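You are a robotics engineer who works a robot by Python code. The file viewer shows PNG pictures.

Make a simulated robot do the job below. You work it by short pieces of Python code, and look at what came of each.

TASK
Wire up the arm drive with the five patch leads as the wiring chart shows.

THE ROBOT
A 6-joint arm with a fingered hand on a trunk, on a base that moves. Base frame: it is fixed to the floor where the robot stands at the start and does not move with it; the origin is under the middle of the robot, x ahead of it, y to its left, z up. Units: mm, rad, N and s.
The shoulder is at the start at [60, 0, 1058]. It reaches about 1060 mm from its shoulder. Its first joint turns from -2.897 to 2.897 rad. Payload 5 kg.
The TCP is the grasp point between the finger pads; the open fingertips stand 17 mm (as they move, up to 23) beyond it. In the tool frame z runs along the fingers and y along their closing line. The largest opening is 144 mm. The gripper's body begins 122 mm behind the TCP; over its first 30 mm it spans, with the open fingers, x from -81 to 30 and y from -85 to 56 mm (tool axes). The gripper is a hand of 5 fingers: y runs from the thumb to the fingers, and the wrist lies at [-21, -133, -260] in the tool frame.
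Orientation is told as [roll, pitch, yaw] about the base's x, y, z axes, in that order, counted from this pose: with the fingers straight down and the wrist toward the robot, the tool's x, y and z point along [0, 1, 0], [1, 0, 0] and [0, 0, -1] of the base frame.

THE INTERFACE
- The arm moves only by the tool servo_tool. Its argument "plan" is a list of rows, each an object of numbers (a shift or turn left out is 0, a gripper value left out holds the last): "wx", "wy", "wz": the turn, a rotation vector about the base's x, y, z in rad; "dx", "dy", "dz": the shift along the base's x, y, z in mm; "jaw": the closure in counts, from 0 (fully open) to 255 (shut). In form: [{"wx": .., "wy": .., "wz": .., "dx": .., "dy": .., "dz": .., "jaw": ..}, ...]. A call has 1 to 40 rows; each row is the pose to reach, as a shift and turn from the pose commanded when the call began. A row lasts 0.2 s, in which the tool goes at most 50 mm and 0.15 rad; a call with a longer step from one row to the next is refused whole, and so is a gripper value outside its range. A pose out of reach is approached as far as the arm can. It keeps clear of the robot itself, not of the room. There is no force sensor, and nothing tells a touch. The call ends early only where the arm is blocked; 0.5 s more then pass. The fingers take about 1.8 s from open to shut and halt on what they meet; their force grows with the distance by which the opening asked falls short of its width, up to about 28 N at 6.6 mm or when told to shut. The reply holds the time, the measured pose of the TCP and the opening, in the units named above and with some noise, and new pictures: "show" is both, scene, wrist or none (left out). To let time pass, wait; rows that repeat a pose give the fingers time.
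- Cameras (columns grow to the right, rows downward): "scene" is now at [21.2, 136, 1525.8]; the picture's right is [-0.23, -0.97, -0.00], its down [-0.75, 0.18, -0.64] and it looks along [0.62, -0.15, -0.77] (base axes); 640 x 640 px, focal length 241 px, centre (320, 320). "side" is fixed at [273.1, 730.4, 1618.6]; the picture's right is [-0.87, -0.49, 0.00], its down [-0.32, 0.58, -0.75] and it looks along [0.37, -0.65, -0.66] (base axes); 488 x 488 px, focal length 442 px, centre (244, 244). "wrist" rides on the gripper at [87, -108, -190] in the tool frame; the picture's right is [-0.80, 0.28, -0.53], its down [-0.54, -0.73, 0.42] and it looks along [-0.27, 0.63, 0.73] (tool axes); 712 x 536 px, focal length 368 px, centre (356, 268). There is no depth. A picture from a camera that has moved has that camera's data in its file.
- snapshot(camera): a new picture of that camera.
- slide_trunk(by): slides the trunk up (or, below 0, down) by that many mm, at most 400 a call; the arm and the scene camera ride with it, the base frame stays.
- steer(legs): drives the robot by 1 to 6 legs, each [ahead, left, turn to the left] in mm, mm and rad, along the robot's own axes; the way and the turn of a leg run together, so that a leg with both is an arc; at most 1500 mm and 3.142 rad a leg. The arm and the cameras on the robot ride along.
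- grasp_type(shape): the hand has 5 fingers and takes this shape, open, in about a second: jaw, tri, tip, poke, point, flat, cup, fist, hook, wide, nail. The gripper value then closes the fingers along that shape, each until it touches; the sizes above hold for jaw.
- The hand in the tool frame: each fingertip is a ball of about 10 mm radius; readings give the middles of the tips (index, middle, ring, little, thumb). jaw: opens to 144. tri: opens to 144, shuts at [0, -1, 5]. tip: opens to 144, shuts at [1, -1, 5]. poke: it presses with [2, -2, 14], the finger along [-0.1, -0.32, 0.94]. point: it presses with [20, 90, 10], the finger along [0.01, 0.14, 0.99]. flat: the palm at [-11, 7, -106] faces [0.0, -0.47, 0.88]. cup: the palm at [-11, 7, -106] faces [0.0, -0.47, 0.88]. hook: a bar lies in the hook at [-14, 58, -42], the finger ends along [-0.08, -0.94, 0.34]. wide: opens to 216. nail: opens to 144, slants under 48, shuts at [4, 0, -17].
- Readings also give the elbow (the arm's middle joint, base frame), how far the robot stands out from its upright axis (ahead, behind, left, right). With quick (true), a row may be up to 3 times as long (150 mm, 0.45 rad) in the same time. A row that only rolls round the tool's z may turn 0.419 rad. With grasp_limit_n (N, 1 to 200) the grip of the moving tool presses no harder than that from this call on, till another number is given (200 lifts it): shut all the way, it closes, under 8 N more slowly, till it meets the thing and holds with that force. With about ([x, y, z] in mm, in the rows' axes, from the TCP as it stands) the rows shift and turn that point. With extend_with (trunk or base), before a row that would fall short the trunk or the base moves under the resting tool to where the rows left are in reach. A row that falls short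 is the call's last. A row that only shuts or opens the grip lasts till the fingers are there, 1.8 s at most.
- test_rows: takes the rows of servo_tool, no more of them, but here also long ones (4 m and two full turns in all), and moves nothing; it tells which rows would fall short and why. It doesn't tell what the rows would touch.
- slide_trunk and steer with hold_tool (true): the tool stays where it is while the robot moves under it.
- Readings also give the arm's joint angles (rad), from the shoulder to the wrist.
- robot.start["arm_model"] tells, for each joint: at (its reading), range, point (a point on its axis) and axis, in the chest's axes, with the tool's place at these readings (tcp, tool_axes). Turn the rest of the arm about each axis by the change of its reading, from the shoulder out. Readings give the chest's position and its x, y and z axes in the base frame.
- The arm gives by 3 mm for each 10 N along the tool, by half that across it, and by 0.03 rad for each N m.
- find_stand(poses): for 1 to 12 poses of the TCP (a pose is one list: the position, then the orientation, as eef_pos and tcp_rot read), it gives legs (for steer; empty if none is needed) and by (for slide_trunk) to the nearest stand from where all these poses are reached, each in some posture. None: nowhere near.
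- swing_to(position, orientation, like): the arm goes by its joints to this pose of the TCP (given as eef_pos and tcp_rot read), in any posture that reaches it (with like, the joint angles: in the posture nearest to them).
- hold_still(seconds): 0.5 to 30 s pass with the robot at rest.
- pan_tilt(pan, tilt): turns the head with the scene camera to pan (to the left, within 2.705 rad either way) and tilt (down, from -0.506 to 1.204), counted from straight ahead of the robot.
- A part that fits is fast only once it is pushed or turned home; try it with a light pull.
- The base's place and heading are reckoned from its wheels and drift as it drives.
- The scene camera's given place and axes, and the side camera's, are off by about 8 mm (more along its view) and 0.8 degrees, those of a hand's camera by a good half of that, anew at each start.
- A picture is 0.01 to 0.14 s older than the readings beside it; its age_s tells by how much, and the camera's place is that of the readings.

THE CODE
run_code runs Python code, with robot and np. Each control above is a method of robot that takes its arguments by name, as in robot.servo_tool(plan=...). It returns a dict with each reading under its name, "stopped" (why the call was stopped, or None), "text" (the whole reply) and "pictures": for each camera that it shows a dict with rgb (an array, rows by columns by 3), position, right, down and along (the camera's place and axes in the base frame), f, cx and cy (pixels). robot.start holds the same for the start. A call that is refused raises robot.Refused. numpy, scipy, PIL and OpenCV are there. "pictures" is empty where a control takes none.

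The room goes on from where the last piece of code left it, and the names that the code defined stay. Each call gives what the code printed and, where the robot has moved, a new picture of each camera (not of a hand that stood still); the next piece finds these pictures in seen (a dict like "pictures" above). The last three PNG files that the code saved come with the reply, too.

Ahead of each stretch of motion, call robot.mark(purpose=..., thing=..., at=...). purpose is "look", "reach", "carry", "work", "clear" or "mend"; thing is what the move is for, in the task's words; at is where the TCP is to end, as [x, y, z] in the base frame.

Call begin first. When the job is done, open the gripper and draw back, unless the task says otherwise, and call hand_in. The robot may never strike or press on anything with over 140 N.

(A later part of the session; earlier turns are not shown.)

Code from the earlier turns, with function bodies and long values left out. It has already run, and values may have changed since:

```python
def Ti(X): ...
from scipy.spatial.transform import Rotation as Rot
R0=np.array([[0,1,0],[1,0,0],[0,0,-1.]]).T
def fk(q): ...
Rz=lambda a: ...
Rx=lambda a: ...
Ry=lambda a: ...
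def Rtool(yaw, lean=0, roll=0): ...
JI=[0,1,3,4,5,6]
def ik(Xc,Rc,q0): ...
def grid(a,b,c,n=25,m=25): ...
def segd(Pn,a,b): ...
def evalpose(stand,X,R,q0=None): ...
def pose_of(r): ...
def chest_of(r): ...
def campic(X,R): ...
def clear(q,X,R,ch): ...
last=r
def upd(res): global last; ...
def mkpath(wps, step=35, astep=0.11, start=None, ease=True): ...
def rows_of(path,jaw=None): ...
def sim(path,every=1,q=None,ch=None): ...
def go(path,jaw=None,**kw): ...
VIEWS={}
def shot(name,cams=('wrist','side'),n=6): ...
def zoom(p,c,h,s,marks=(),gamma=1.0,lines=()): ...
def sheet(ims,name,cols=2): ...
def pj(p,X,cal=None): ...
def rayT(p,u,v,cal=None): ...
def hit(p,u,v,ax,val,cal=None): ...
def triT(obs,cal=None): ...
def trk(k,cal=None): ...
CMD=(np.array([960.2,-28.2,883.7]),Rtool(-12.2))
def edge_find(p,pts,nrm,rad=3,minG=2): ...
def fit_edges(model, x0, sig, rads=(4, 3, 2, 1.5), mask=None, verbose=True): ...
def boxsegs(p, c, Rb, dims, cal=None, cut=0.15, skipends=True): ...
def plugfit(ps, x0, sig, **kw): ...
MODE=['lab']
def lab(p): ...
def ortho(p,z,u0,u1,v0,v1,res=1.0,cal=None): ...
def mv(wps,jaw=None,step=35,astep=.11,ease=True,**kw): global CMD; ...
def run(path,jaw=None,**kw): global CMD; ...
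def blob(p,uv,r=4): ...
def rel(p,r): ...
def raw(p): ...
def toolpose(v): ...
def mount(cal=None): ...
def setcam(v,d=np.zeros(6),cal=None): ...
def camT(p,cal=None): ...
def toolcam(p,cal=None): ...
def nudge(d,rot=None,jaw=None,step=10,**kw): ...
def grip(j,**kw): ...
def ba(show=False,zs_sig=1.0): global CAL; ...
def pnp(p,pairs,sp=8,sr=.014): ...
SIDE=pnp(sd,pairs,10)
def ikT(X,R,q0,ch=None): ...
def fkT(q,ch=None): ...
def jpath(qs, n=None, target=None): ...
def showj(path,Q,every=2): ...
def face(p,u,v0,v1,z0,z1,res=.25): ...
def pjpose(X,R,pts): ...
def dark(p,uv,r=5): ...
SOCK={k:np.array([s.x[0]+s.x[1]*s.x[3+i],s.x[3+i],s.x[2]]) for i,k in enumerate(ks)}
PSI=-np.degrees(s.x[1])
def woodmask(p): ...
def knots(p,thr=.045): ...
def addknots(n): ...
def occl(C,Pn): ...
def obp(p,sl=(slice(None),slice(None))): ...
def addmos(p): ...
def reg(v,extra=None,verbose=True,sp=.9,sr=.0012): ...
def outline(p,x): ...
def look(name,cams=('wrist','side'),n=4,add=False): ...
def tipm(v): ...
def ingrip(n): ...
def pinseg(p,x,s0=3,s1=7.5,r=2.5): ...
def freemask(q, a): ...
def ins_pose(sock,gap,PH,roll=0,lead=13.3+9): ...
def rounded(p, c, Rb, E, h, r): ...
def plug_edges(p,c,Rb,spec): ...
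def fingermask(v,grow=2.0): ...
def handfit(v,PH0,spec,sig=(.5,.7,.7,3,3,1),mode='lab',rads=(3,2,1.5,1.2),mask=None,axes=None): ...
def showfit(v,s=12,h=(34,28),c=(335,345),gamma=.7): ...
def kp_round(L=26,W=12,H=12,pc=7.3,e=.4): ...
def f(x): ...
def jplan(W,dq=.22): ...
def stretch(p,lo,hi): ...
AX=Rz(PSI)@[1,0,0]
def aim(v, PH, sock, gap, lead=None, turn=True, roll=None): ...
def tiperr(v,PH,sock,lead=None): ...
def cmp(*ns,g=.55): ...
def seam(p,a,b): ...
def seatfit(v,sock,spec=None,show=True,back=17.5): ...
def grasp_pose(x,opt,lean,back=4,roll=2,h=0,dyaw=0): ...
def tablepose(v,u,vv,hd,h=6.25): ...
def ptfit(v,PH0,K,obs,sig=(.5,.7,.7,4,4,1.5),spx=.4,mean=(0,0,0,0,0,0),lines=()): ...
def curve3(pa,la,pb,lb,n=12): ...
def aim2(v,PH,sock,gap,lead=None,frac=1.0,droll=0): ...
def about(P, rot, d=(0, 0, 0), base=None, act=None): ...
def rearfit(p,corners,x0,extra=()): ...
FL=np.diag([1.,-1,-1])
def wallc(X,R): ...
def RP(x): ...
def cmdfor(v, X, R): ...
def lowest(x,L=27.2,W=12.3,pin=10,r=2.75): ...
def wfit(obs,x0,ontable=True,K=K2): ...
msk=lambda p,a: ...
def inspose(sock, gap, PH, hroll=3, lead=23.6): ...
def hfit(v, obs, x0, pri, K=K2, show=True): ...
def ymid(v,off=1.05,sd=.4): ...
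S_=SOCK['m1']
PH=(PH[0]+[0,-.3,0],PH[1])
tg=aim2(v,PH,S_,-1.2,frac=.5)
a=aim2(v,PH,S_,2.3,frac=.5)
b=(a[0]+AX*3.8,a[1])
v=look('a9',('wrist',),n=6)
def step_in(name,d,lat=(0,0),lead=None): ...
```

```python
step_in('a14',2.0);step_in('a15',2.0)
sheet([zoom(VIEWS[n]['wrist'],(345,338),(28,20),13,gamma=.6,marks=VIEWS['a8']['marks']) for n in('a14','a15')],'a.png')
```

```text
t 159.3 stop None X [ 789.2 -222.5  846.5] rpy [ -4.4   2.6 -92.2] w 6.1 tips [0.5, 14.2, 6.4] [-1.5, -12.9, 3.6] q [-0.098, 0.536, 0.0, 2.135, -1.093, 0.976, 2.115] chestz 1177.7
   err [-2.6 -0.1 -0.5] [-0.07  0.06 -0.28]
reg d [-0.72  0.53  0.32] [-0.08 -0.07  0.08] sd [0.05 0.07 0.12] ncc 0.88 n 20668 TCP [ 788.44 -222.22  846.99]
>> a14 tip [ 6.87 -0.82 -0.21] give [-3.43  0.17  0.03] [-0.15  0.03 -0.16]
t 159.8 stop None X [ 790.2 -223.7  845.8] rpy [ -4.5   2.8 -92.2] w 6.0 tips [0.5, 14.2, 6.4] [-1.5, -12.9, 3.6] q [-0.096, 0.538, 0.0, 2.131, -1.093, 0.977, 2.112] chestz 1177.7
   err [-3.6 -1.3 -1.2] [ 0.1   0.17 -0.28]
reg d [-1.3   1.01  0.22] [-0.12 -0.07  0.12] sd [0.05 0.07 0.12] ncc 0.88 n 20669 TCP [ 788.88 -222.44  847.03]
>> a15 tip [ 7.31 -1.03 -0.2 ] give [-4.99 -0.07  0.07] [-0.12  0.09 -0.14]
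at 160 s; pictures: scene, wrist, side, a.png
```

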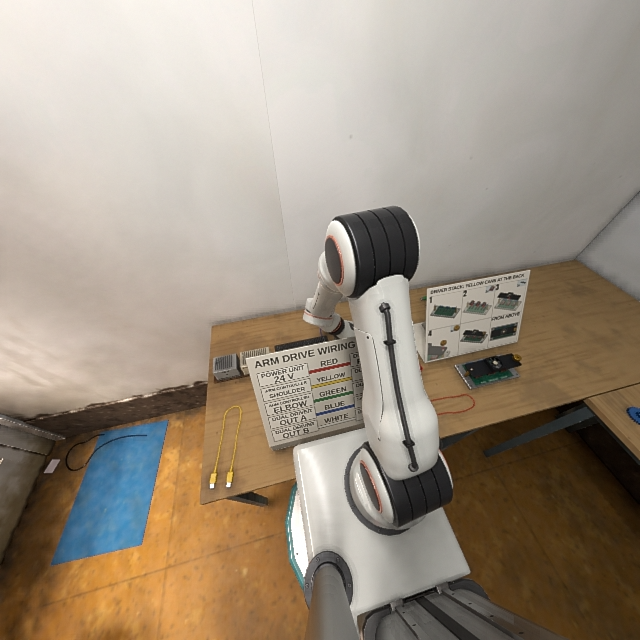

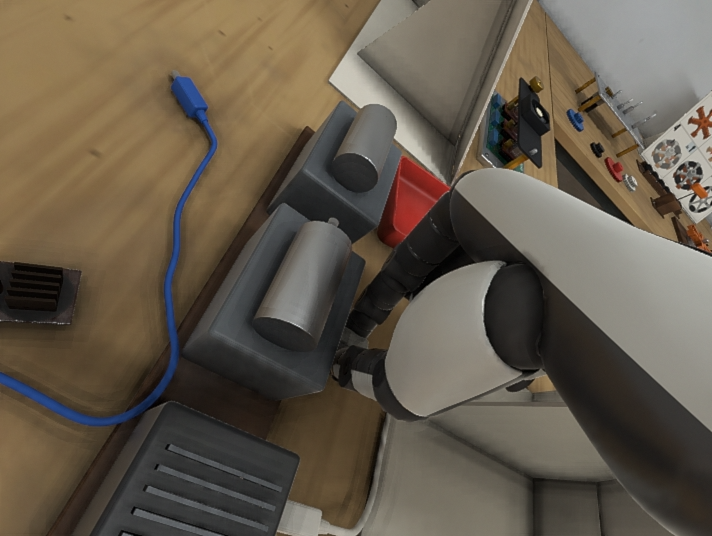

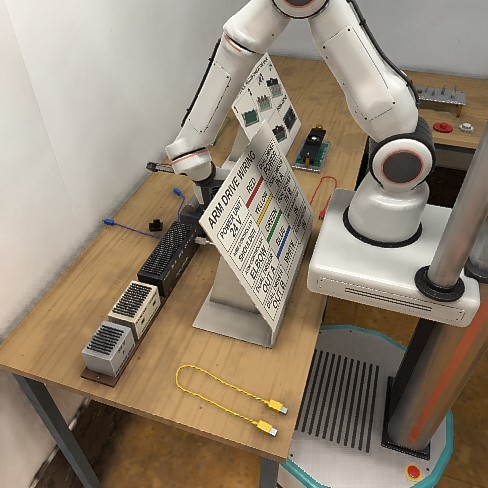

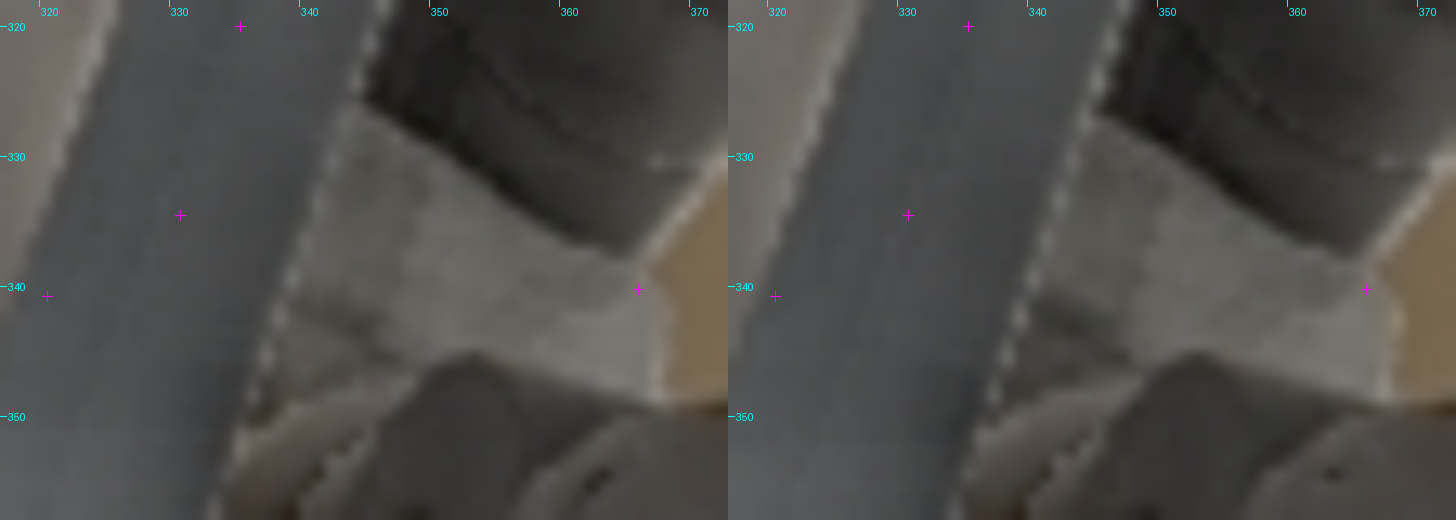

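```python
nudge(-AX*8.6,step=3,ease=False)
v=look('a16',('wrist','side'),n=5);v['cmd']=CMD;print(tiperr(v,PH,S_),v['tp'][0]-CMD[0])
sheet([zoom(VIEWS[n]['wrist'],(345,338),(28,20),13,gamma=.6,marks=VIEWS['a8']['marks']) for n in('a16','a15')],'a.png')
MODE[0]='chroma'
xb=np.array([972,-353,806.3,-35,0,0,27.2,12.4,12.4]);pw=v['wrist']
print(hit(pw,185,93,2,806.3))
xb[:3]=hit(pw,185,93,2,806.3)
xb,_=plugfit([pw,VIEWS['a7']['wrist'],VIEWS['a1']['wrist']],xb,[3,3,.3,10,1,2,.1,.2,.2],rads=(8,5,3,1.5))
zoom(pw,pj(pw,xb[:3]),(40,40),10,lines=outline(pw,xb)).save('b.png')
```

```text
t 160.8 stop None X [ 787.  -222.2  848.3] rpy [ -4.1   2.9 -91.9] w 6.1 tips [1.8, 13.9, 6.4] [1.2, -14.4, 4.2] q [-0.099, 0.525, 0.0, 2.149, -1.098, 0.965, 2.126] chestz 1177.3
   err [1.7 0.2 1.3] [ 0.15 -0.23  0.05]
reg d [-0.27  1.13 -0.04] [-0.13 -0.08  0.08] sd [0.05 0.07 0.11] ncc 0.88 n 21000 TCP [ 787.58 -221.3   847.76]
[6.05 0.25 0.76] [2.31 1.15 0.8 ]
[ 975.03 -352.69  806.3 ]
fit [ 970.05 -350.47  807.59  -31.54   -2.06   10.03   27.16   11.72   11.82] n 139 med px 0.08
at 161 s; pictures: scene, wrist, side, a.png, b.png
```

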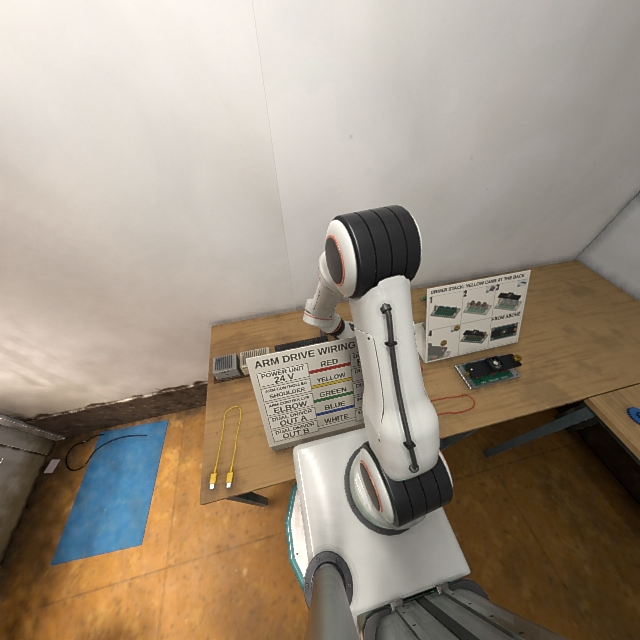

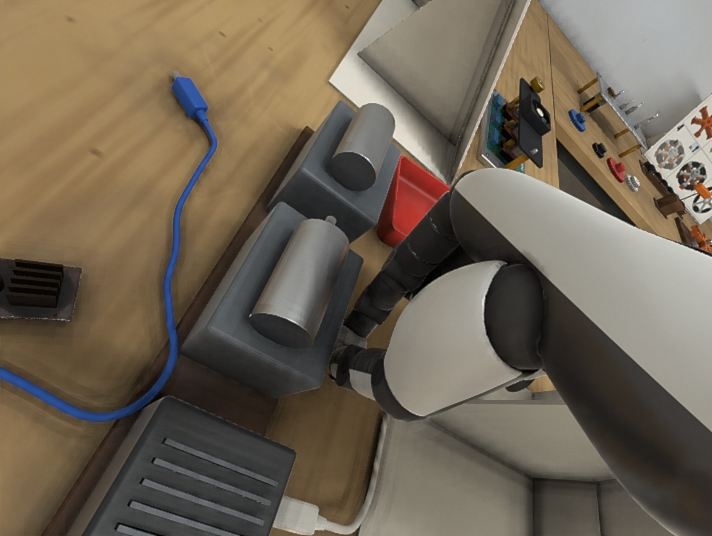

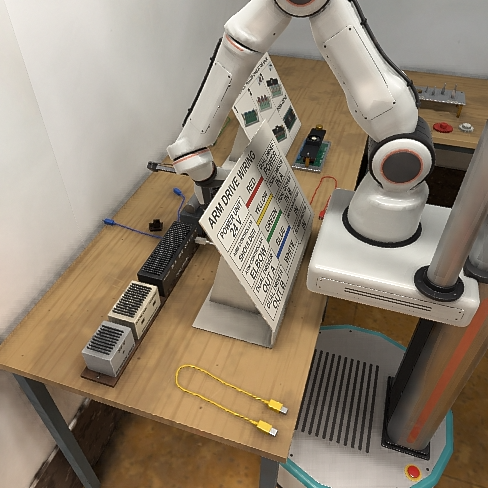

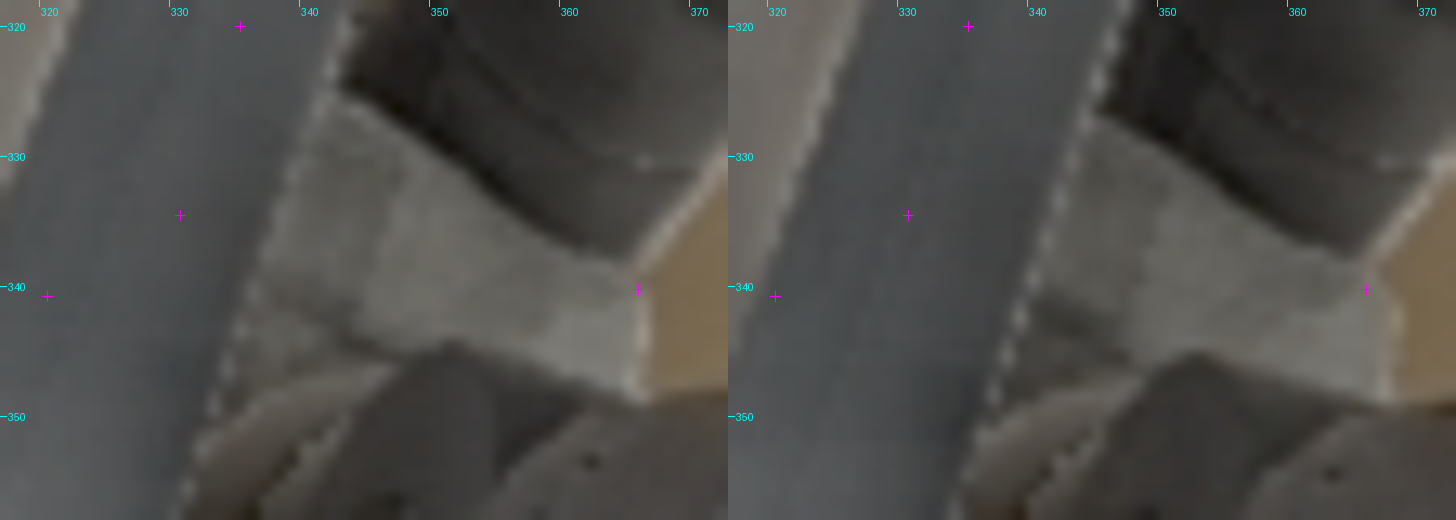

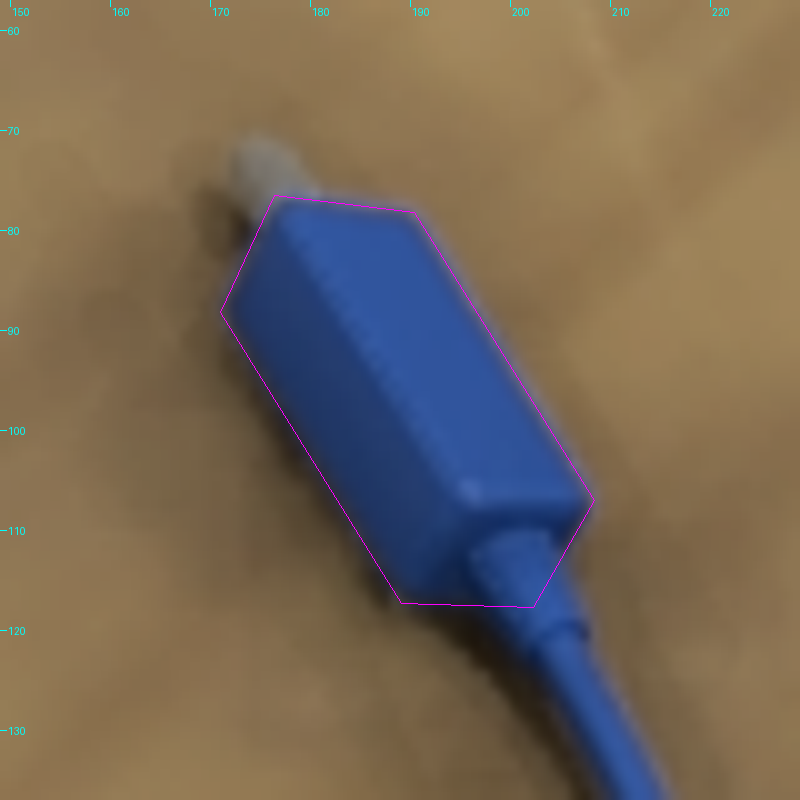

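```python
for k,vv in VIEWS.items():
    if 'r' in vv and 'fingertips' in vv['r']:
        t=np.array(vv['r']['fingertips'])
        if t[0,2]<-3 or k in('a16','b2'): print(k,vv['r']['width'],t.tolist(),list(vv.keys()),pose_of(vv['r'])[0].round())
print([k for k in robot.start.keys()]);print(robot.start['arm_model'].keys() if hasattr(robot.start['arm_model'],'keys') else type(robot.start['arm_model']))
```

```text
b1 33.6 [[2.6, 27.1, -14.4], [-11.8, -4.7, -67.7], [-34.8, -9.2, -78.4], [-53.1, -11.2, -88.7], [3.3, -27.4, -18.6]] ['wrist', 'side', 'scene', 'r', 'tp0', 'tp'] [ 893. -158. 1132.]
b2 27.9 [[0.1, 25.5, 6.4], [-11.8, -4.7, -67.7], [-36.0, -9.8, -79.0], [-52.2, -11.7, -87.5], [-0.3, -25.7, 4.2]] ['wrist', 'side', 'scene', 'r', 'tp0', 'tp'] [960. -28. 885.]
a16 6.1 [[1.8, 13.9, 6.4], [-12.5, -2.7, -84.3], [-35.9, -5.1, -92.8], [-53.4, -8.2, -99.8], [1.2, -14.4, 4.2]] ['wrist', 'side', 'r', 'tp0', 'tp', 'd', 'cov', 'cmd'] [ 787. -222.  848.]
['stopped', 'text', 'time_s', 'eef_pos', 'tcp_rot', 'width', 'shape', 'fingertips', 'joint angles', 'elbow', 'trunk travel left (down, up)', 'robot x, y, heading', 'stands out', 'chest position', 'chest axes', 'head pan, tilt', 'pictures', 'arm_model']
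dict_keys(['at', 'range', 'point', 'axis', 'slides', 'tcp', 'tool_axes'])
at 161 s; pictures: none, as the robot has not moved
```

```python
vv=VIEWS['b1'];ps=vv['side'];ps['CM']=SIDE;X,R=vv['tp'] if 'tp' in vv else pose_of(vv['r'])
t=np.array(vv['r']['fingertips']);print(Rot.from_matrix(R@R0.T).as_euler('xyz',degrees=True), R.T@(SIDE[0]-X))
sheet([zoom(ps,pj(ps,X+R@[0,0,-50]),(45,45),10,gamma=.6,marks=pj(ps,X+t@R.T)),zoom(vv['wrist'],(390,330),(100,100),4.5,gamma=.55,marks=pj(toolcam(vv['wrist']),t))],'a.png')
```

```text
[-0.13 -0.08 -7.83] [ 749.88 -589.05 -488.91]
at 161 s; pictures: a.png
```

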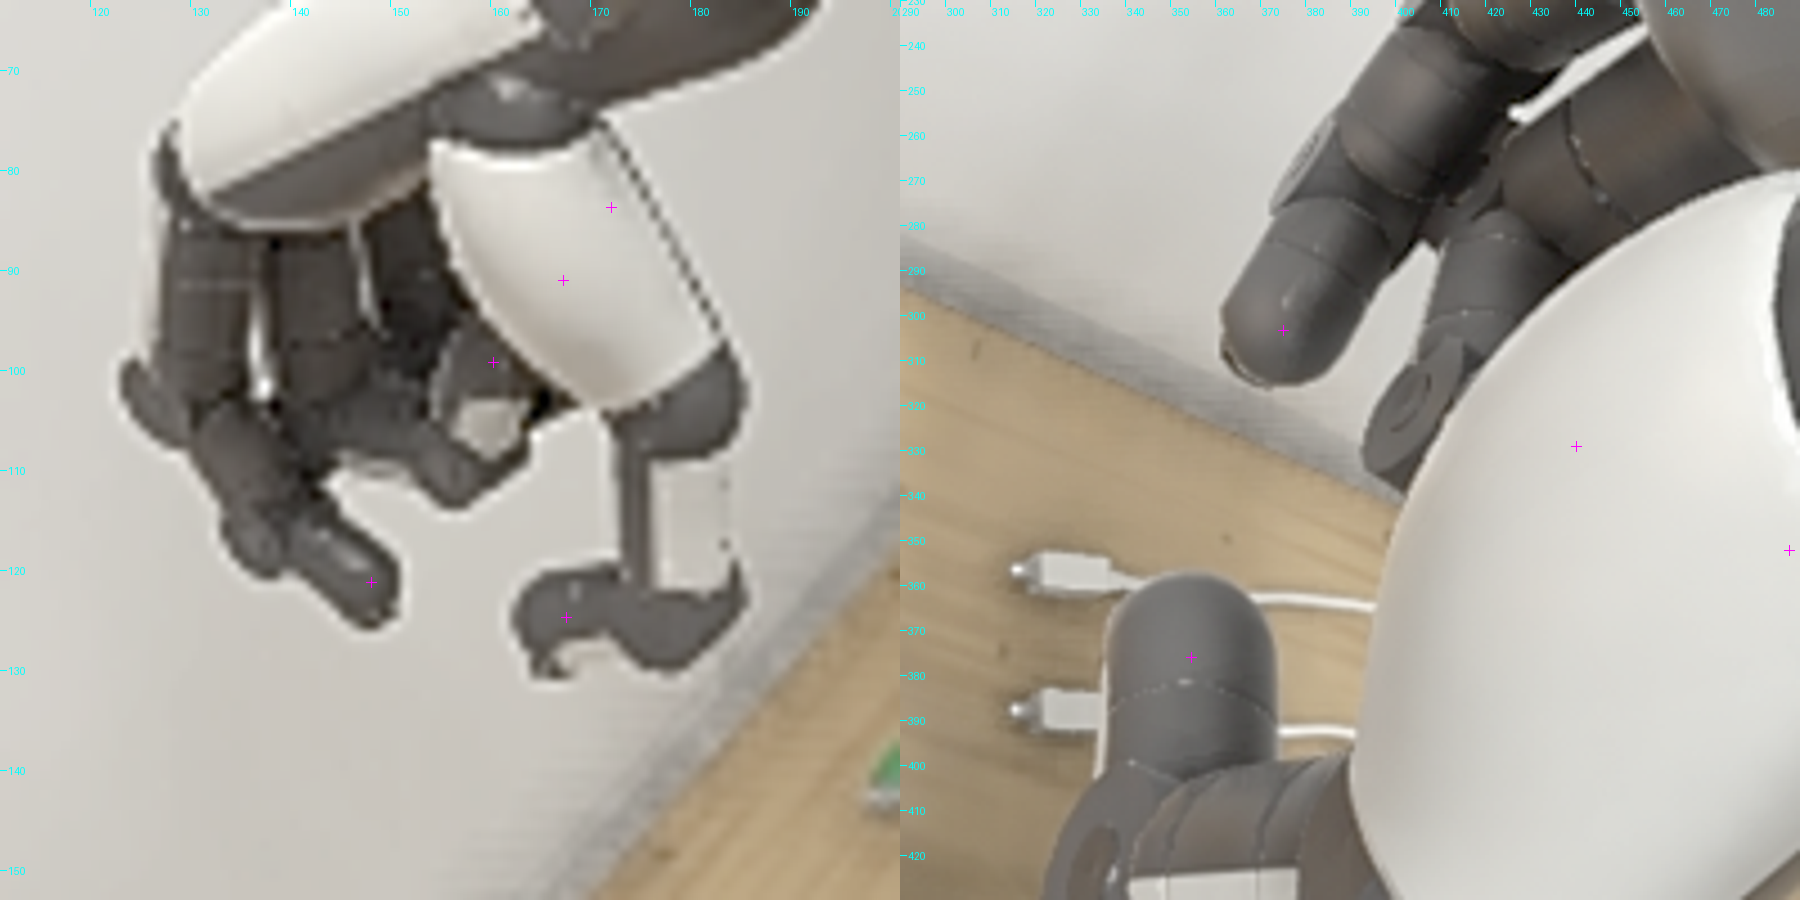

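```python
def tplane(px,x):
    o,d=rayT(ps,*px);o=R.T@(o-X);d=R.T@d;return (o+d*(x-o[0])/d[0]).round(1)
for n,px,x in [('index tip',(147,121.5),2.6),('index DIP side disc',(136,117),13),('index PIP side disc',(126.5,103),16),('thumb tip',(166.5,124),3.3),('thumb IP disc',(176,125),14),('thumb IP back',(185,123),3),('thumb nail',(165.5,130),8),('mid knuckle',(156,111),-12),('mid PIP',(137,106),-12)]: print(n,tplane(px,x))
pt=toolcam(vv['wrist'])
for n,a,b in [('DIP',(380,265),(136,117)),('thumbIP',(335,421),(176,125)),('middle DIP disc',(405,315),(156,110))]:
    o1,d1=rayT(pt,*a);o2,d2=rayT(ps,*b);o2=R.T@(o2-X);d2=R.T@d2
    A=np.zeros((3,3));B=np.zeros(3)
    for o,d in((o1,d1),(o2,d2)): M=np.eye(3)-np.outer(d,d);A+=M;B+=M@o
    P=np.linalg.solve(A,B);print(n,P.round(1),np.linalg.norm(np.cross(P-o1,d1)).round(1))
```

```text
index tip [  2.6  30.5 -12.9]
index DIP side disc [ 13.   51.7 -23.9]
index PIP side disc [ 16.   69.5 -55. ]
thumb tip [  3.3 -24.5 -19.6]
thumb IP disc [ 14.  -58.  -29.8]
thumb IP back [  3.  -74.7 -33.4]
thumb nail [  8.  -23.2  -6.8]
mid knuckle [-12.   12.  -36.4]
mid PIP [-12.   64.8 -37.3]
DIP [ 11.8  51.8 -22.8] 0.9
thumbIP [ 11.8 -57.2 -28.7] 0.7
middle DIP disc [ -4.2   7.5 -43.7] 1.7
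at 161 s; pictures: none, as the robot has not moved
```

```python
def inspose(sock,gap,PH,hroll=3,lead=23.6):
    a=PH[1][:,0];R=Rtool(-90+PSI,0,0)
    for _ in range(3): R=Rot.from_rotvec(np.cross(R@a,AX)).as_matrix()@R
    R=Rot.from_rotvec(AX*np.radians(hroll)).as_matrix()@R
    return sock-AX*gap-R@(PH[0]+a*lead),R
ch=chest_of(last)
for yw,pt_ in [(0,4),(-10,0),(-20,0),(-12,-4),(0,-12)]:
    PHt=(np.array([6,0,-11.]),FL@Rz(yw)@Ry(-pt_))
    for hr in (0,15,30,45):
        X,R=inspose(SOCK['m2'],12,PHt,hr);q,e=ikT(X,R,[0,.5,0,2.2,-1.08,.9,2.2]);print(yw,pt_,hr,q[JI],round(e),clear(q,X,R,ch))
```

```text
0 4 0 [ 0.16  0.55  2.2  -1.38  0.83  2.2 ] 0 {'chart1': (67, 88, 214), 'rib1': (125, 108, 205)}
0 4 15 [ 0.32  0.51  2.16 -0.97  0.63  1.77] 0 {'chart1': (75, 84, 205)}
0 4 30 [ 0.48  0.54  2.07 -0.42  0.62  1.12] 0 {'chart1': (86, 96, 204)}
0 4 45 [ 0.61  0.63  1.94 -0.08  0.81  0.6 ] 0 {'chart1': (123, 146, 220), 'chart2': (117, 98, 116)}
-10 0 0 [ 0.2   0.5   2.31 -1.67  0.69  2.41] 0 {'chart1': (32, 52, 183), 'rib1': (88, 81, 175)}
-10 0 15 [ 0.37  0.46  2.27 -1.19  0.4   1.97] 0 {'chart1': (39, 44, 172), 'rib1': (118, 113, 187)}
-10 0 30 [ 0.53  0.5   2.17 -0.23  0.37  0.93] 0 {'chart1': (62, 68, 169)}
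-10 0 45 [0.66 0.6  2.04 0.2  0.63 0.3 ] 0 {'chart1': (115, 132, 186), 'chart2': (142, 98, 115)}
-20 0 0 [ 0.24  0.48  2.37 -1.91  0.62  2.49] 0 {'chart1': (14, 34, 164), 'rib1': (71, 66, 154)}
-20 0 15 [ 0.41  0.45  2.32 -1.48  0.27  2.13] 0 {'chart1': (19, 24, 151), 'rib1': (111, 107, 164)}
-20 0 30 [0.58 0.49 2.21 0.11 0.25 0.47] 0 {'chart1': (60, 65, 146), 'chart2': (197, 122, 181)}
-20 0 45 [ 0.74  0.59  2.15 -2.14 -0.49  3.  ] 21 {'chart1': (115, 126, 163), 'chart2': (175, 95, 124)}
-12 -4 0 [ 0.22  0.49  2.37 -1.87  0.65  2.62] 0 {'chart1': (13, 35, 166), 'rib1': (68, 62, 160)}
-12 -4 15 [ 0.4   0.45  2.33 -1.47  0.31  2.28] 0 {'chart1': (18, 24, 154), 'rib1': (105, 101, 172)}
-12 -4 30 [ 0.56  0.48  2.23 -0.04  0.25  0.79] 0 {'chart1': (53, 58, 152)}
-12 -4 45 [ 0.74  0.57  2.21 -2.02 -0.42  3.  ] 31 {'chart1': (106, 112, 172), 'chart2': (191, 101, 114)}
0 -12 0 [ 0.19  0.5   2.39 -1.89  0.69  2.9 ] 0 {'chart1': (6, 33, 160), 'rib1': (60, 52, 160)}
0 -12 15 [ 0.37  0.44  2.36 -1.56  0.34  2.63] 0 {'chart1': (10, 21, 151), 'rib1': (92, 87, 176)}
0 -12 30 [ 0.54  0.47  2.27 -0.18  0.23  1.21] 0 {'chart1': (40, 44, 153)}
0 -12 45 [0.68 0.56 2.13 0.36 0.52 0.45] 0 {'chart1': (102, 113, 179), 'chart2': (169, 112, 99)}
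at 161 s; pictures: none, as the robot has not moved
```

```python
robot.mark(purpose='clear',thing='white plug in ELBOW MOTOR IN',at=list(map(float,Ti([787,-222,900]))))
run((CMD,[(CMD[0]+AX*1.9,CMD[1])]),jaw=205)
Rg=Rtool(-96,-2,0)
wps=[([786.5,-222.5,890],CMD[1]),([815,-250,950],Rtool(-93,-3,1)),([915,-320,945],Rg)]
path=mkpath(wps,step=34,start=CMD);sim(path,3)
robot.mark(purpose='reach',thing='blue plug',at=list(map(float,Ti([965,-349,795]))))
run(path)
upd(robot.grasp_type(shape='nail'))
xb6=np.array([970.3,-350.6,807,-31.5,0,0])
G=xb6[:3]-RP(xb6)[:,0]*3
Xg=G-Rg@[3.3,0,-11];Xg[2]=825;print(Xg,np.round(wallc(Xg,Rg)))
path=mkpath([(Xg+[-8,4,50],Rg),(Xg,Rg)],step=24,start=CMD);print(len(path[1]))
run(path,jaw=[min(203,80*(i+1)) for i in range(len(path[1]))])
v=look('c1',('wrist','side'),n=5);v['cmd']=CMD
print(last['fingertips'])
sheet([zoom(v['wrist'],(345,350),(70,60),6,gamma=.6,marks=tipm(v),lines=outline(v['wrist'],xb)),zoom(v['side'],pj(v['side'],Xg),(35,30),12,gamma=.7)],'a.png')
```

```text
t 161.5 stop None X [ 788.3 -221.3  847.3] rpy [ -4.1   2.8 -91.9] w 9.7 tips [1.0, 17.2, 6.7] [1.2, -16.2, 4.2] q [-0.101, 0.527, 0.0, 2.145, -1.096, 0.969, 2.124] chestz 1177.3
   err [1.1 1.2 0.3] [ 0.03 -0.17  0.05]
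0 [ 787. -222.  866.] [-0.1   0.48  2.15 -1.08  1.    2.07] 0 {'chart1': (99, 104, 218), 'rib1': (206, 113, 256)}
3 [ 808. -243.  946.] [-0.06  0.34  2.1  -1.07  1.17  1.87] 0 {'chart1': (153, 116, 228)}
6 [ 874. -294.  949.] [ 0.03  0.48  1.88 -1.1   1.2   1.78] 0 {}
8 [ 915. -320.  945.] [ 0.08  0.58  1.72 -1.1   1.23  1.72] 0 {'wall': (196, 196, 94)}
t 164.6 stop None X [ 916.1 -318.6  945.9] rpy [ -1.7  -0.1 -95.9] w 27.1 tips [0.3, 25.0, 6.0] [0.1, -24.8, 4.9] q [0.072, 0.578, 0.0, 1.728, -1.105, 1.23, 1.728] chestz 1177.3
   err [1.1 1.4 0.9] [-0.14 -0.27  0.15]
t 165.5 stop None X [ 916.1 -318.6  945.7] rpy [ -1.8   0.  -96. ] w 143.5 tips [0.1, 81.6, 3.8] [0.1, -82.1, 2.8] q [0.072, 0.578, 0.0, 1.726, -1.105, 1.23, 1.726] chestz 1177.3
[ 964.08 -348.65  825.  ] [ 148.   46.  103. 1012.]
7
t 167.4 stop None X [ 966.9 -347.5  826.1] rpy [ -1.8   0.  -96. ] w 40.0 tips [2.9, 25.9, -16.2] [1.8, -29.7, -16.7] q [0.115, 0.909, 0.0, 1.492, -1.129, 1.124, 1.819] chestz 1177.3
   err [2.8 1.2 1.1] [-0.02 -0.17  0.03]
reg d [-0.87  1.   -0.03] [-0.14 -0.08  0.2 ] sd [0.03 0.06 0.08] ncc 0.93 n 26194 TCP [ 965.04 -346.57  825.93]
[[2.9, 25.9, -16.2], [-13.1, -5.1, -67.2], [-35.9, -9.9, -79.6], [-50.4, -11.9, -87.6], [1.8, -29.7, -16.7]]
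at 167 s; pictures: scene, wrist, side, a.png
```

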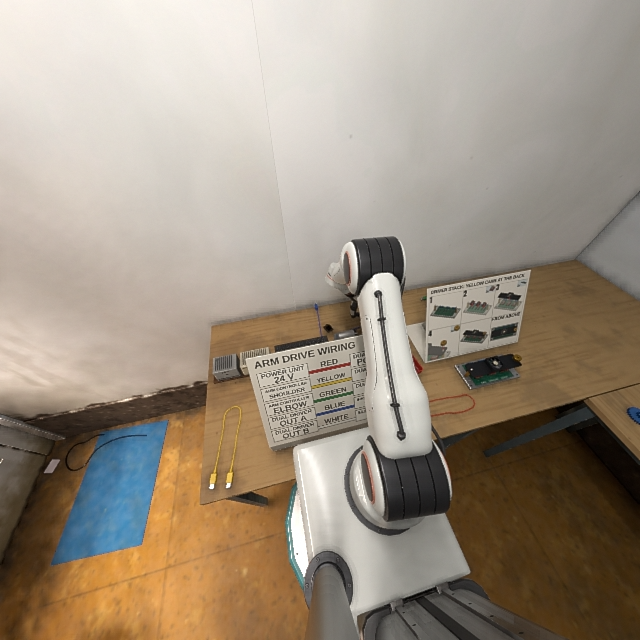

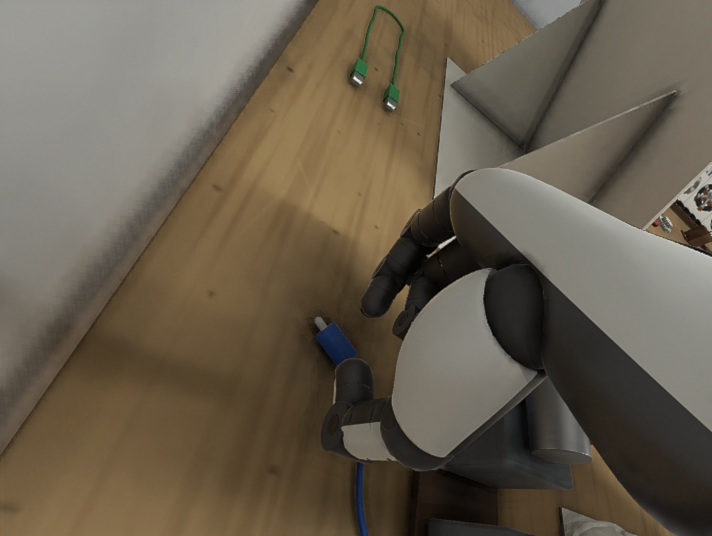

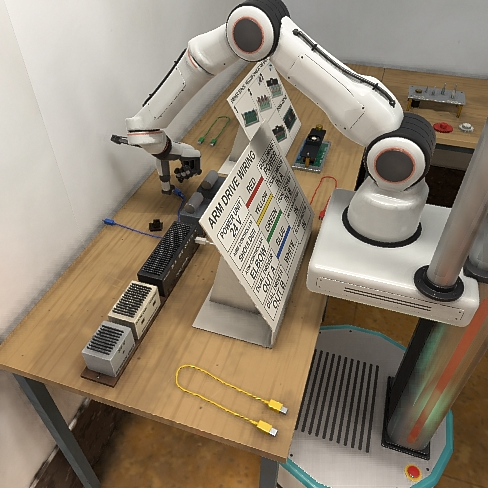

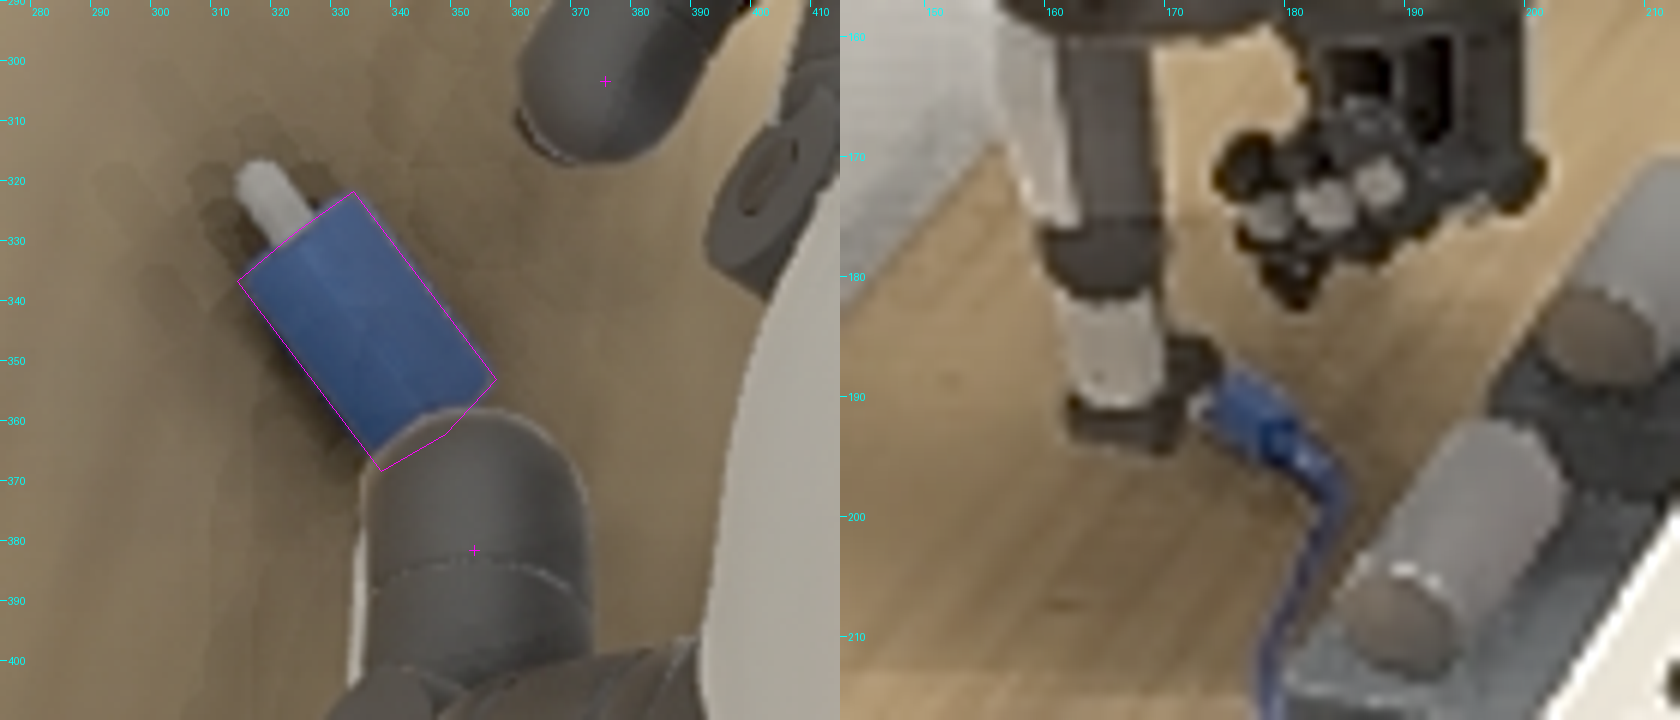

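```python
MODE[0]='chroma'
xb,_=plugfit([v['wrist'],VIEWS['a16']['wrist'],VIEWS['a1']['wrist']],xb,[2,2,.5,5,2,5,.1,.3,.3],rads=(3,2,1.5),mask=lambda p,a:(np.linalg.norm(a-[354,377],axis=1)>22) if p is v['wrist'] else np.ones(len(a),bool));print(lowest(xb))
G=xb[:3]-RP(xb)[:,0]*3;Xg=G-Rg@[2.8,-1,-11];Xg[2]=797.5
tg=cmdfor(v,Xg,Rg);mv([tg],step=12,jaw=203)
v=look('c2',('wrist','side'),n=5);v['cmd']=CMD;print(v['tp'][0]-Xg,last['fingertips'])
sheet([zoom(v['wrist'],(365,340),(56,48),7.5,gamma=.6,marks=tipm(v),lines=outline(v['wrist'],xb)),zoom(v['side'],pj(v['side'],Xg),(35,30),12,gamma=.7)],'a.png')
```

```text
fit [ 970.07 -350.79  807.27  -32.05   -2.62   11.83   27.17   11.94   12.14] n 128 med px 0.23
799.3790383143685
t 168.6 stop None X [ 963.8 -351.4  796.4] rpy [ -1.9   0.1 -96.1] w 29.9 tips [2.5, 25.4, -16.0] [2.7, -26.4, -18.9] q [0.122, 0.969, 0.0, 1.468, -1.14, 1.091, 1.855] chestz 1176.6
   err [ 0.5  0.6 -0.2] [-0.12 -0.36  0.15]
reg d [ 0.13  0.41 -0.34] [-0.11 -0.11  0.17] sd [0.02 0.06 0.08] ncc 0.9 n 24063 TCP [ 964.47 -351.04  795.79]
[ 0.2  -1.17 -1.71] [[2.5, 25.4, -16.0], [-12.0, -5.3, -66.9], [-35.5, -10.1, -77.6], [-51.3, -13.1, -86.9], [2.7, -26.4, -18.9]]
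at 169 s; pictures: scene, wrist, side, a.png
```

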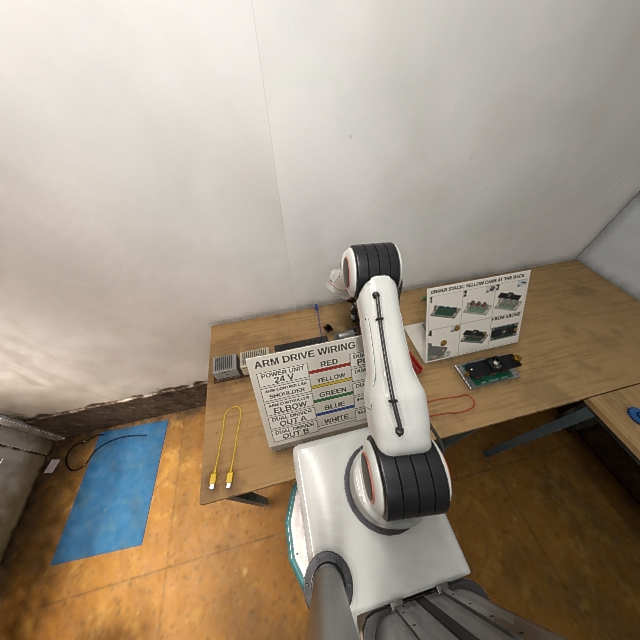

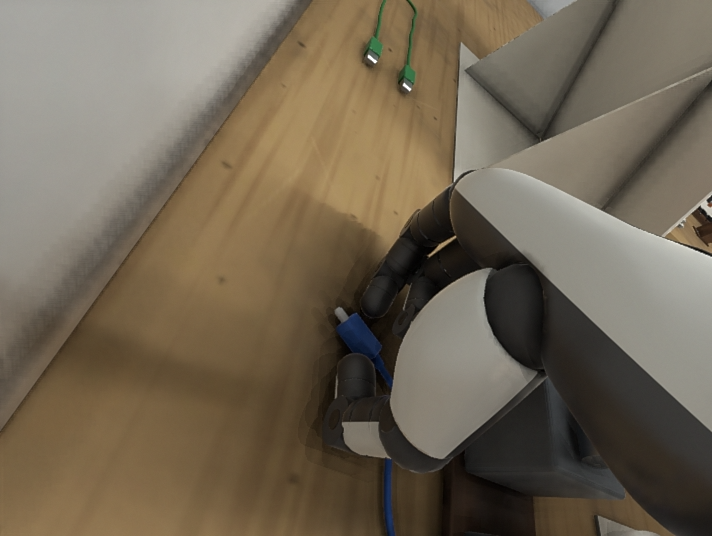

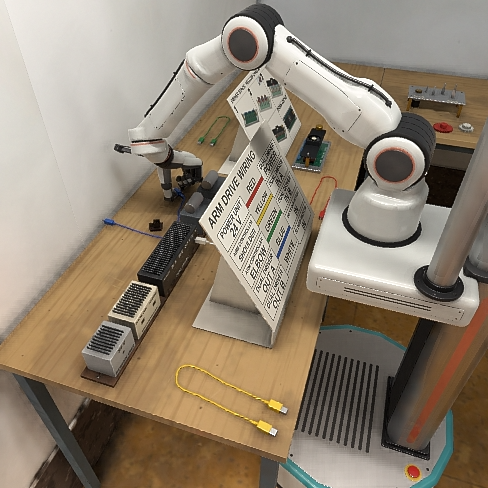

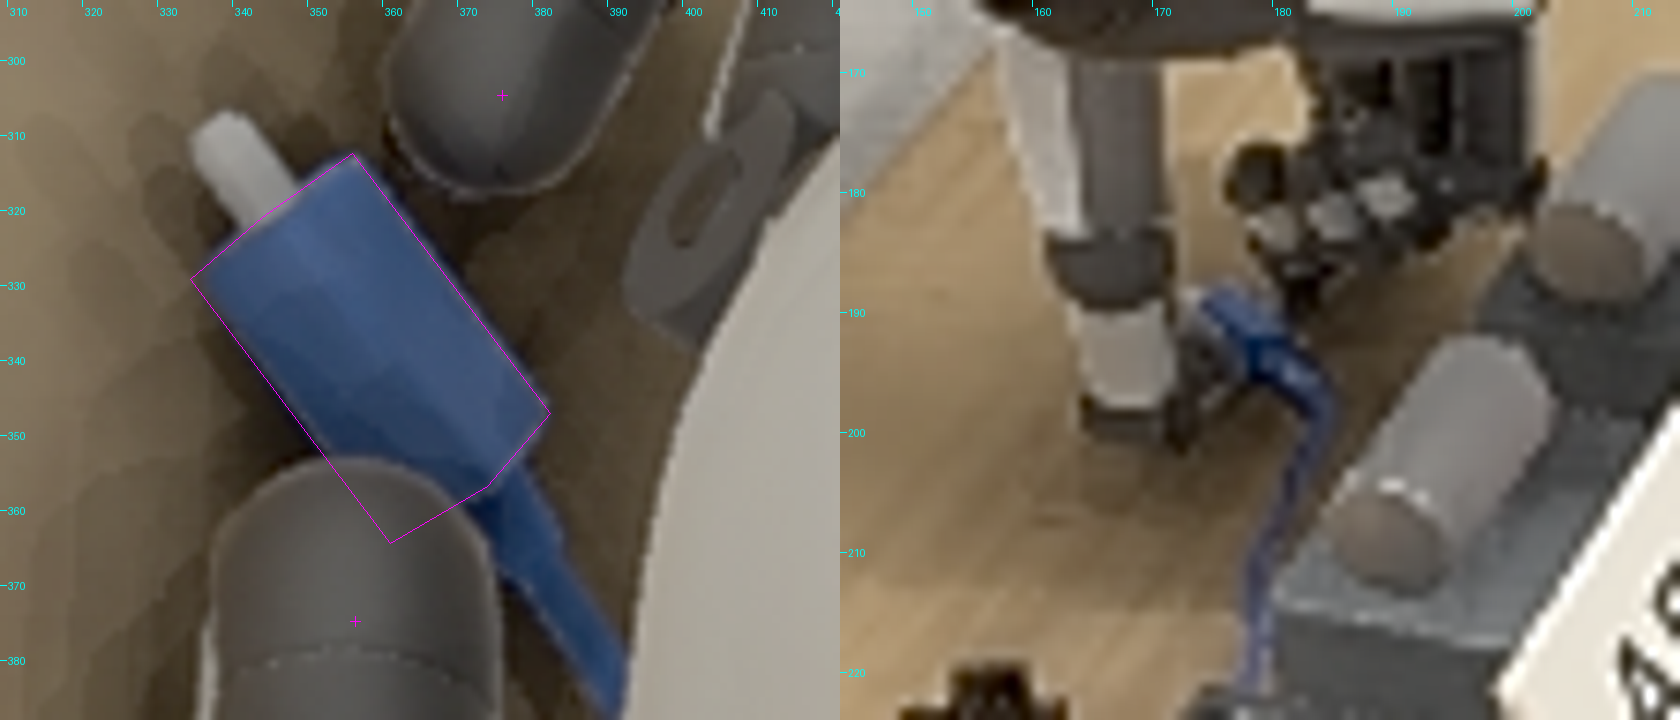

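```python
run((CMD,[(CMD[0]+[1.7,.2,-2.4],CMD[1])]))
v=look('c3',('wrist',),n=3);v['cmd']=CMD;print(v['tp'][0]-CMD[0],last['fingertips'][0],last['fingertips'][4])
grip(255,grasp_limit_n=5)
v=look('c4',('wrist','side'),n=4);v['cmd']=CMD;print(v['tp'][0]-CMD[0])
sheet([zoom(VIEWS[n]['wrist'],(365,340),(56,48),7.5,gamma=.6,marks=tipm(VIEWS[n])) for n in('c3','c4')],'a.png')
```

```text
t 169.0 stop None X [ 967.6 -351.5  794.9] rpy [ -1.9   0.1 -96.1] w 30.2 tips [2.5, 25.4, -16.0] [2.7, -26.4, -18.9] q [0.12, 0.976, 0.0, 1.459, -1.14, 1.094, 1.854] chestz 1176.7
   err [2.6 0.3 0.7] [-0.12 -0.36  0.15]
reg d [-1.09  0.35  0.15] [-0.1  -0.04  0.19] sd [0.03 0.08 0.09] ncc 0.9 n 23446 TCP [ 966.03 -351.02  794.81]
[1.02 0.73 0.64] [2.5, 25.4, -16.0] [2.7, -26.4, -18.9]
t 170.7 stop None X [ 966.8 -350.5  793. ] rpy [ -1.9   0.1 -96. ] w 11.3 tips [5.4, 13.9, -15.5] [3.2, -17.7, -17.7] q [0.12, 0.977, 0.0, 1.459, -1.14, 1.093, 1.855] chestz 1176.6
   err [ 1.8  1.2 -1.2] [-0.12 -0.36  0.27]
reg d [-0.82  0.08  0.23] [-0.16 -0.09  0.14] sd [0.02 0.06 0.07] ncc 0.91 n 24109 TCP [ 965.98 -350.42  793.94]
[ 0.97  1.32 -0.24]
at 171 s; pictures: scene, wrist, side, a.png
```

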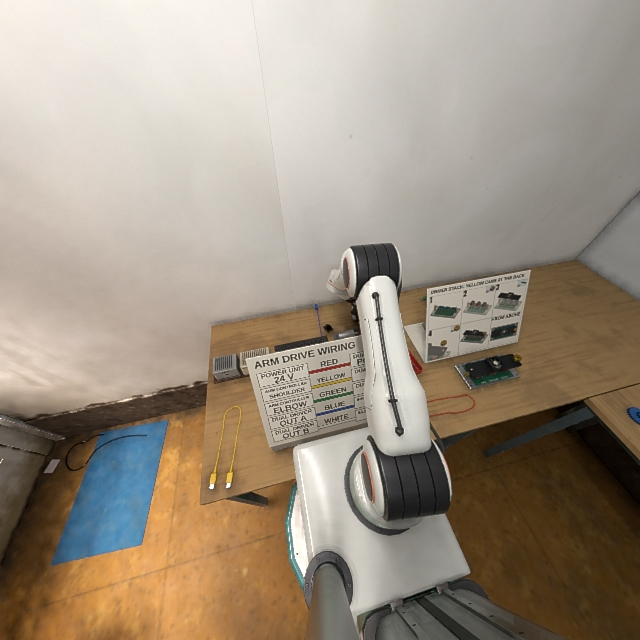

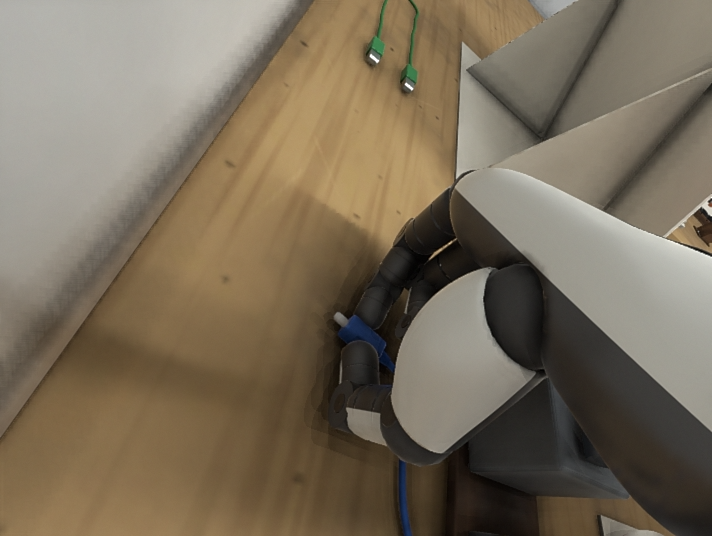

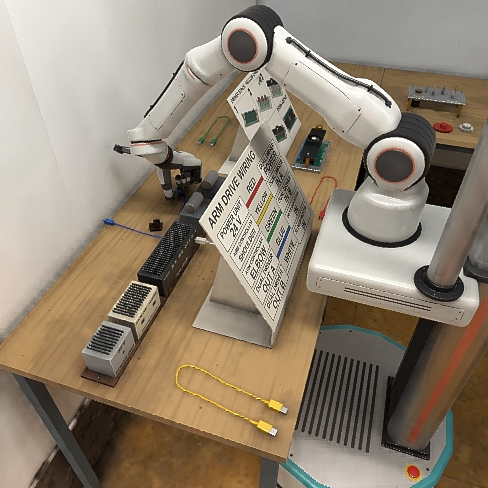

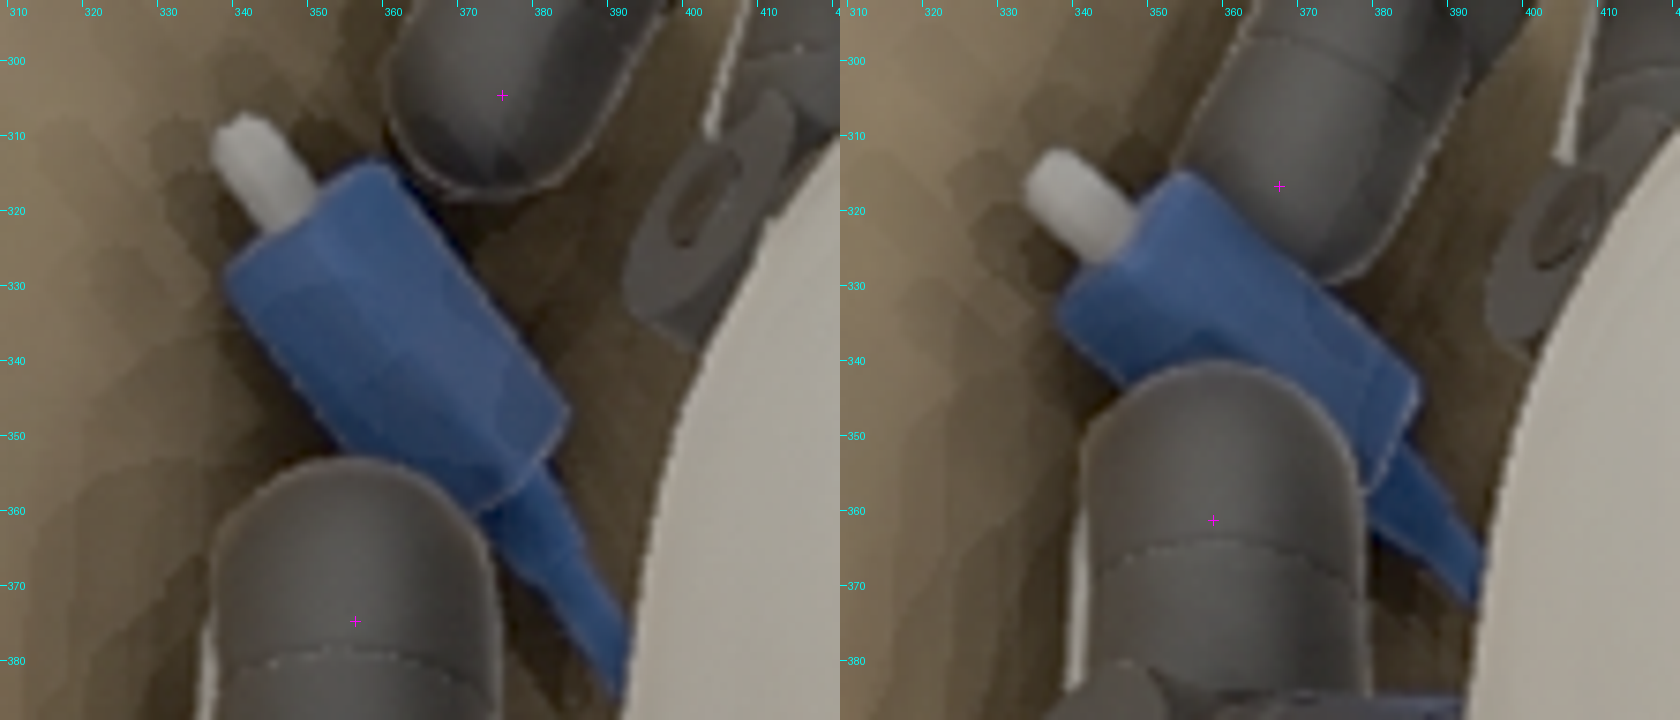

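```python
robot.mark(purpose='carry',thing='blue lead to SHOULDER MOTOR IN',at=list(map(float,Ti([790,-344,832]))))
grip(255,grasp_limit_n=200)
v=look('c5',('wrist',),n=3);v['cmd']=CMD
run((CMD,[(CMD[0]+[0,0,8],CMD[1]),(CMD[0]+[0,2,18],CMD[1]),(CMD[0]+[0,5,32],CMD[1])]))
v=look('c6',('wrist','side'),n=5);v['cmd']=CMD
sheet([zoom(VIEWS[n]['wrist'],(365,338),(42,36),10,gamma=.6,marks=tipm(VIEWS[n])) for n in('c5','c6')],'a.png')
zoom(v['side'],pj(v['side'],v['tp'][0]+[0,0,15]),(24,20),18,gamma=.7).save('b.png')
```

```text
t 171.4 stop None X [ 966.6 -350.6  792.7] rpy [ -1.9   0.1 -96.1] w 8.7 tips [5.0, 12.0, -16.3] [1.6, -15.7, -18.7] q [0.12, 0.977, 0.0, 1.459, -1.14, 1.093, 1.855] chestz 1176.6
   err [ 1.6  1.2 -1.5] [-0.12 -0.36  0.15]
reg d [-0.74  0.13  0.2 ] [-0.13 -0.08  0.18] sd [0.02 0.06 0.07] ncc 0.91 n 24342 TCP [ 965.95 -350.4   793.72]
t 172.5 stop None X [ 967.  -344.8  826. ] rpy [ -1.9   0.1 -96. ] w 7.4 tips [5.0, 12.0, -16.3] [1.6, -15.5, -18.6] q [0.112, 0.911, 0.0, 1.485, -1.127, 1.129, 1.812] chestz 1176.6
   err [ 2.   1.9 -0.2] [-0.12 -0.36  0.27]
reg d [-0.7   0.24  0.86] [-0.16 -0.12  0.17] sd [0.03 0.05 0.07] ncc 0.93 n 27166 TCP [ 966.23 -344.68  826.82]
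at 173 s; pictures: scene, wrist, side, a.png, b.png
```

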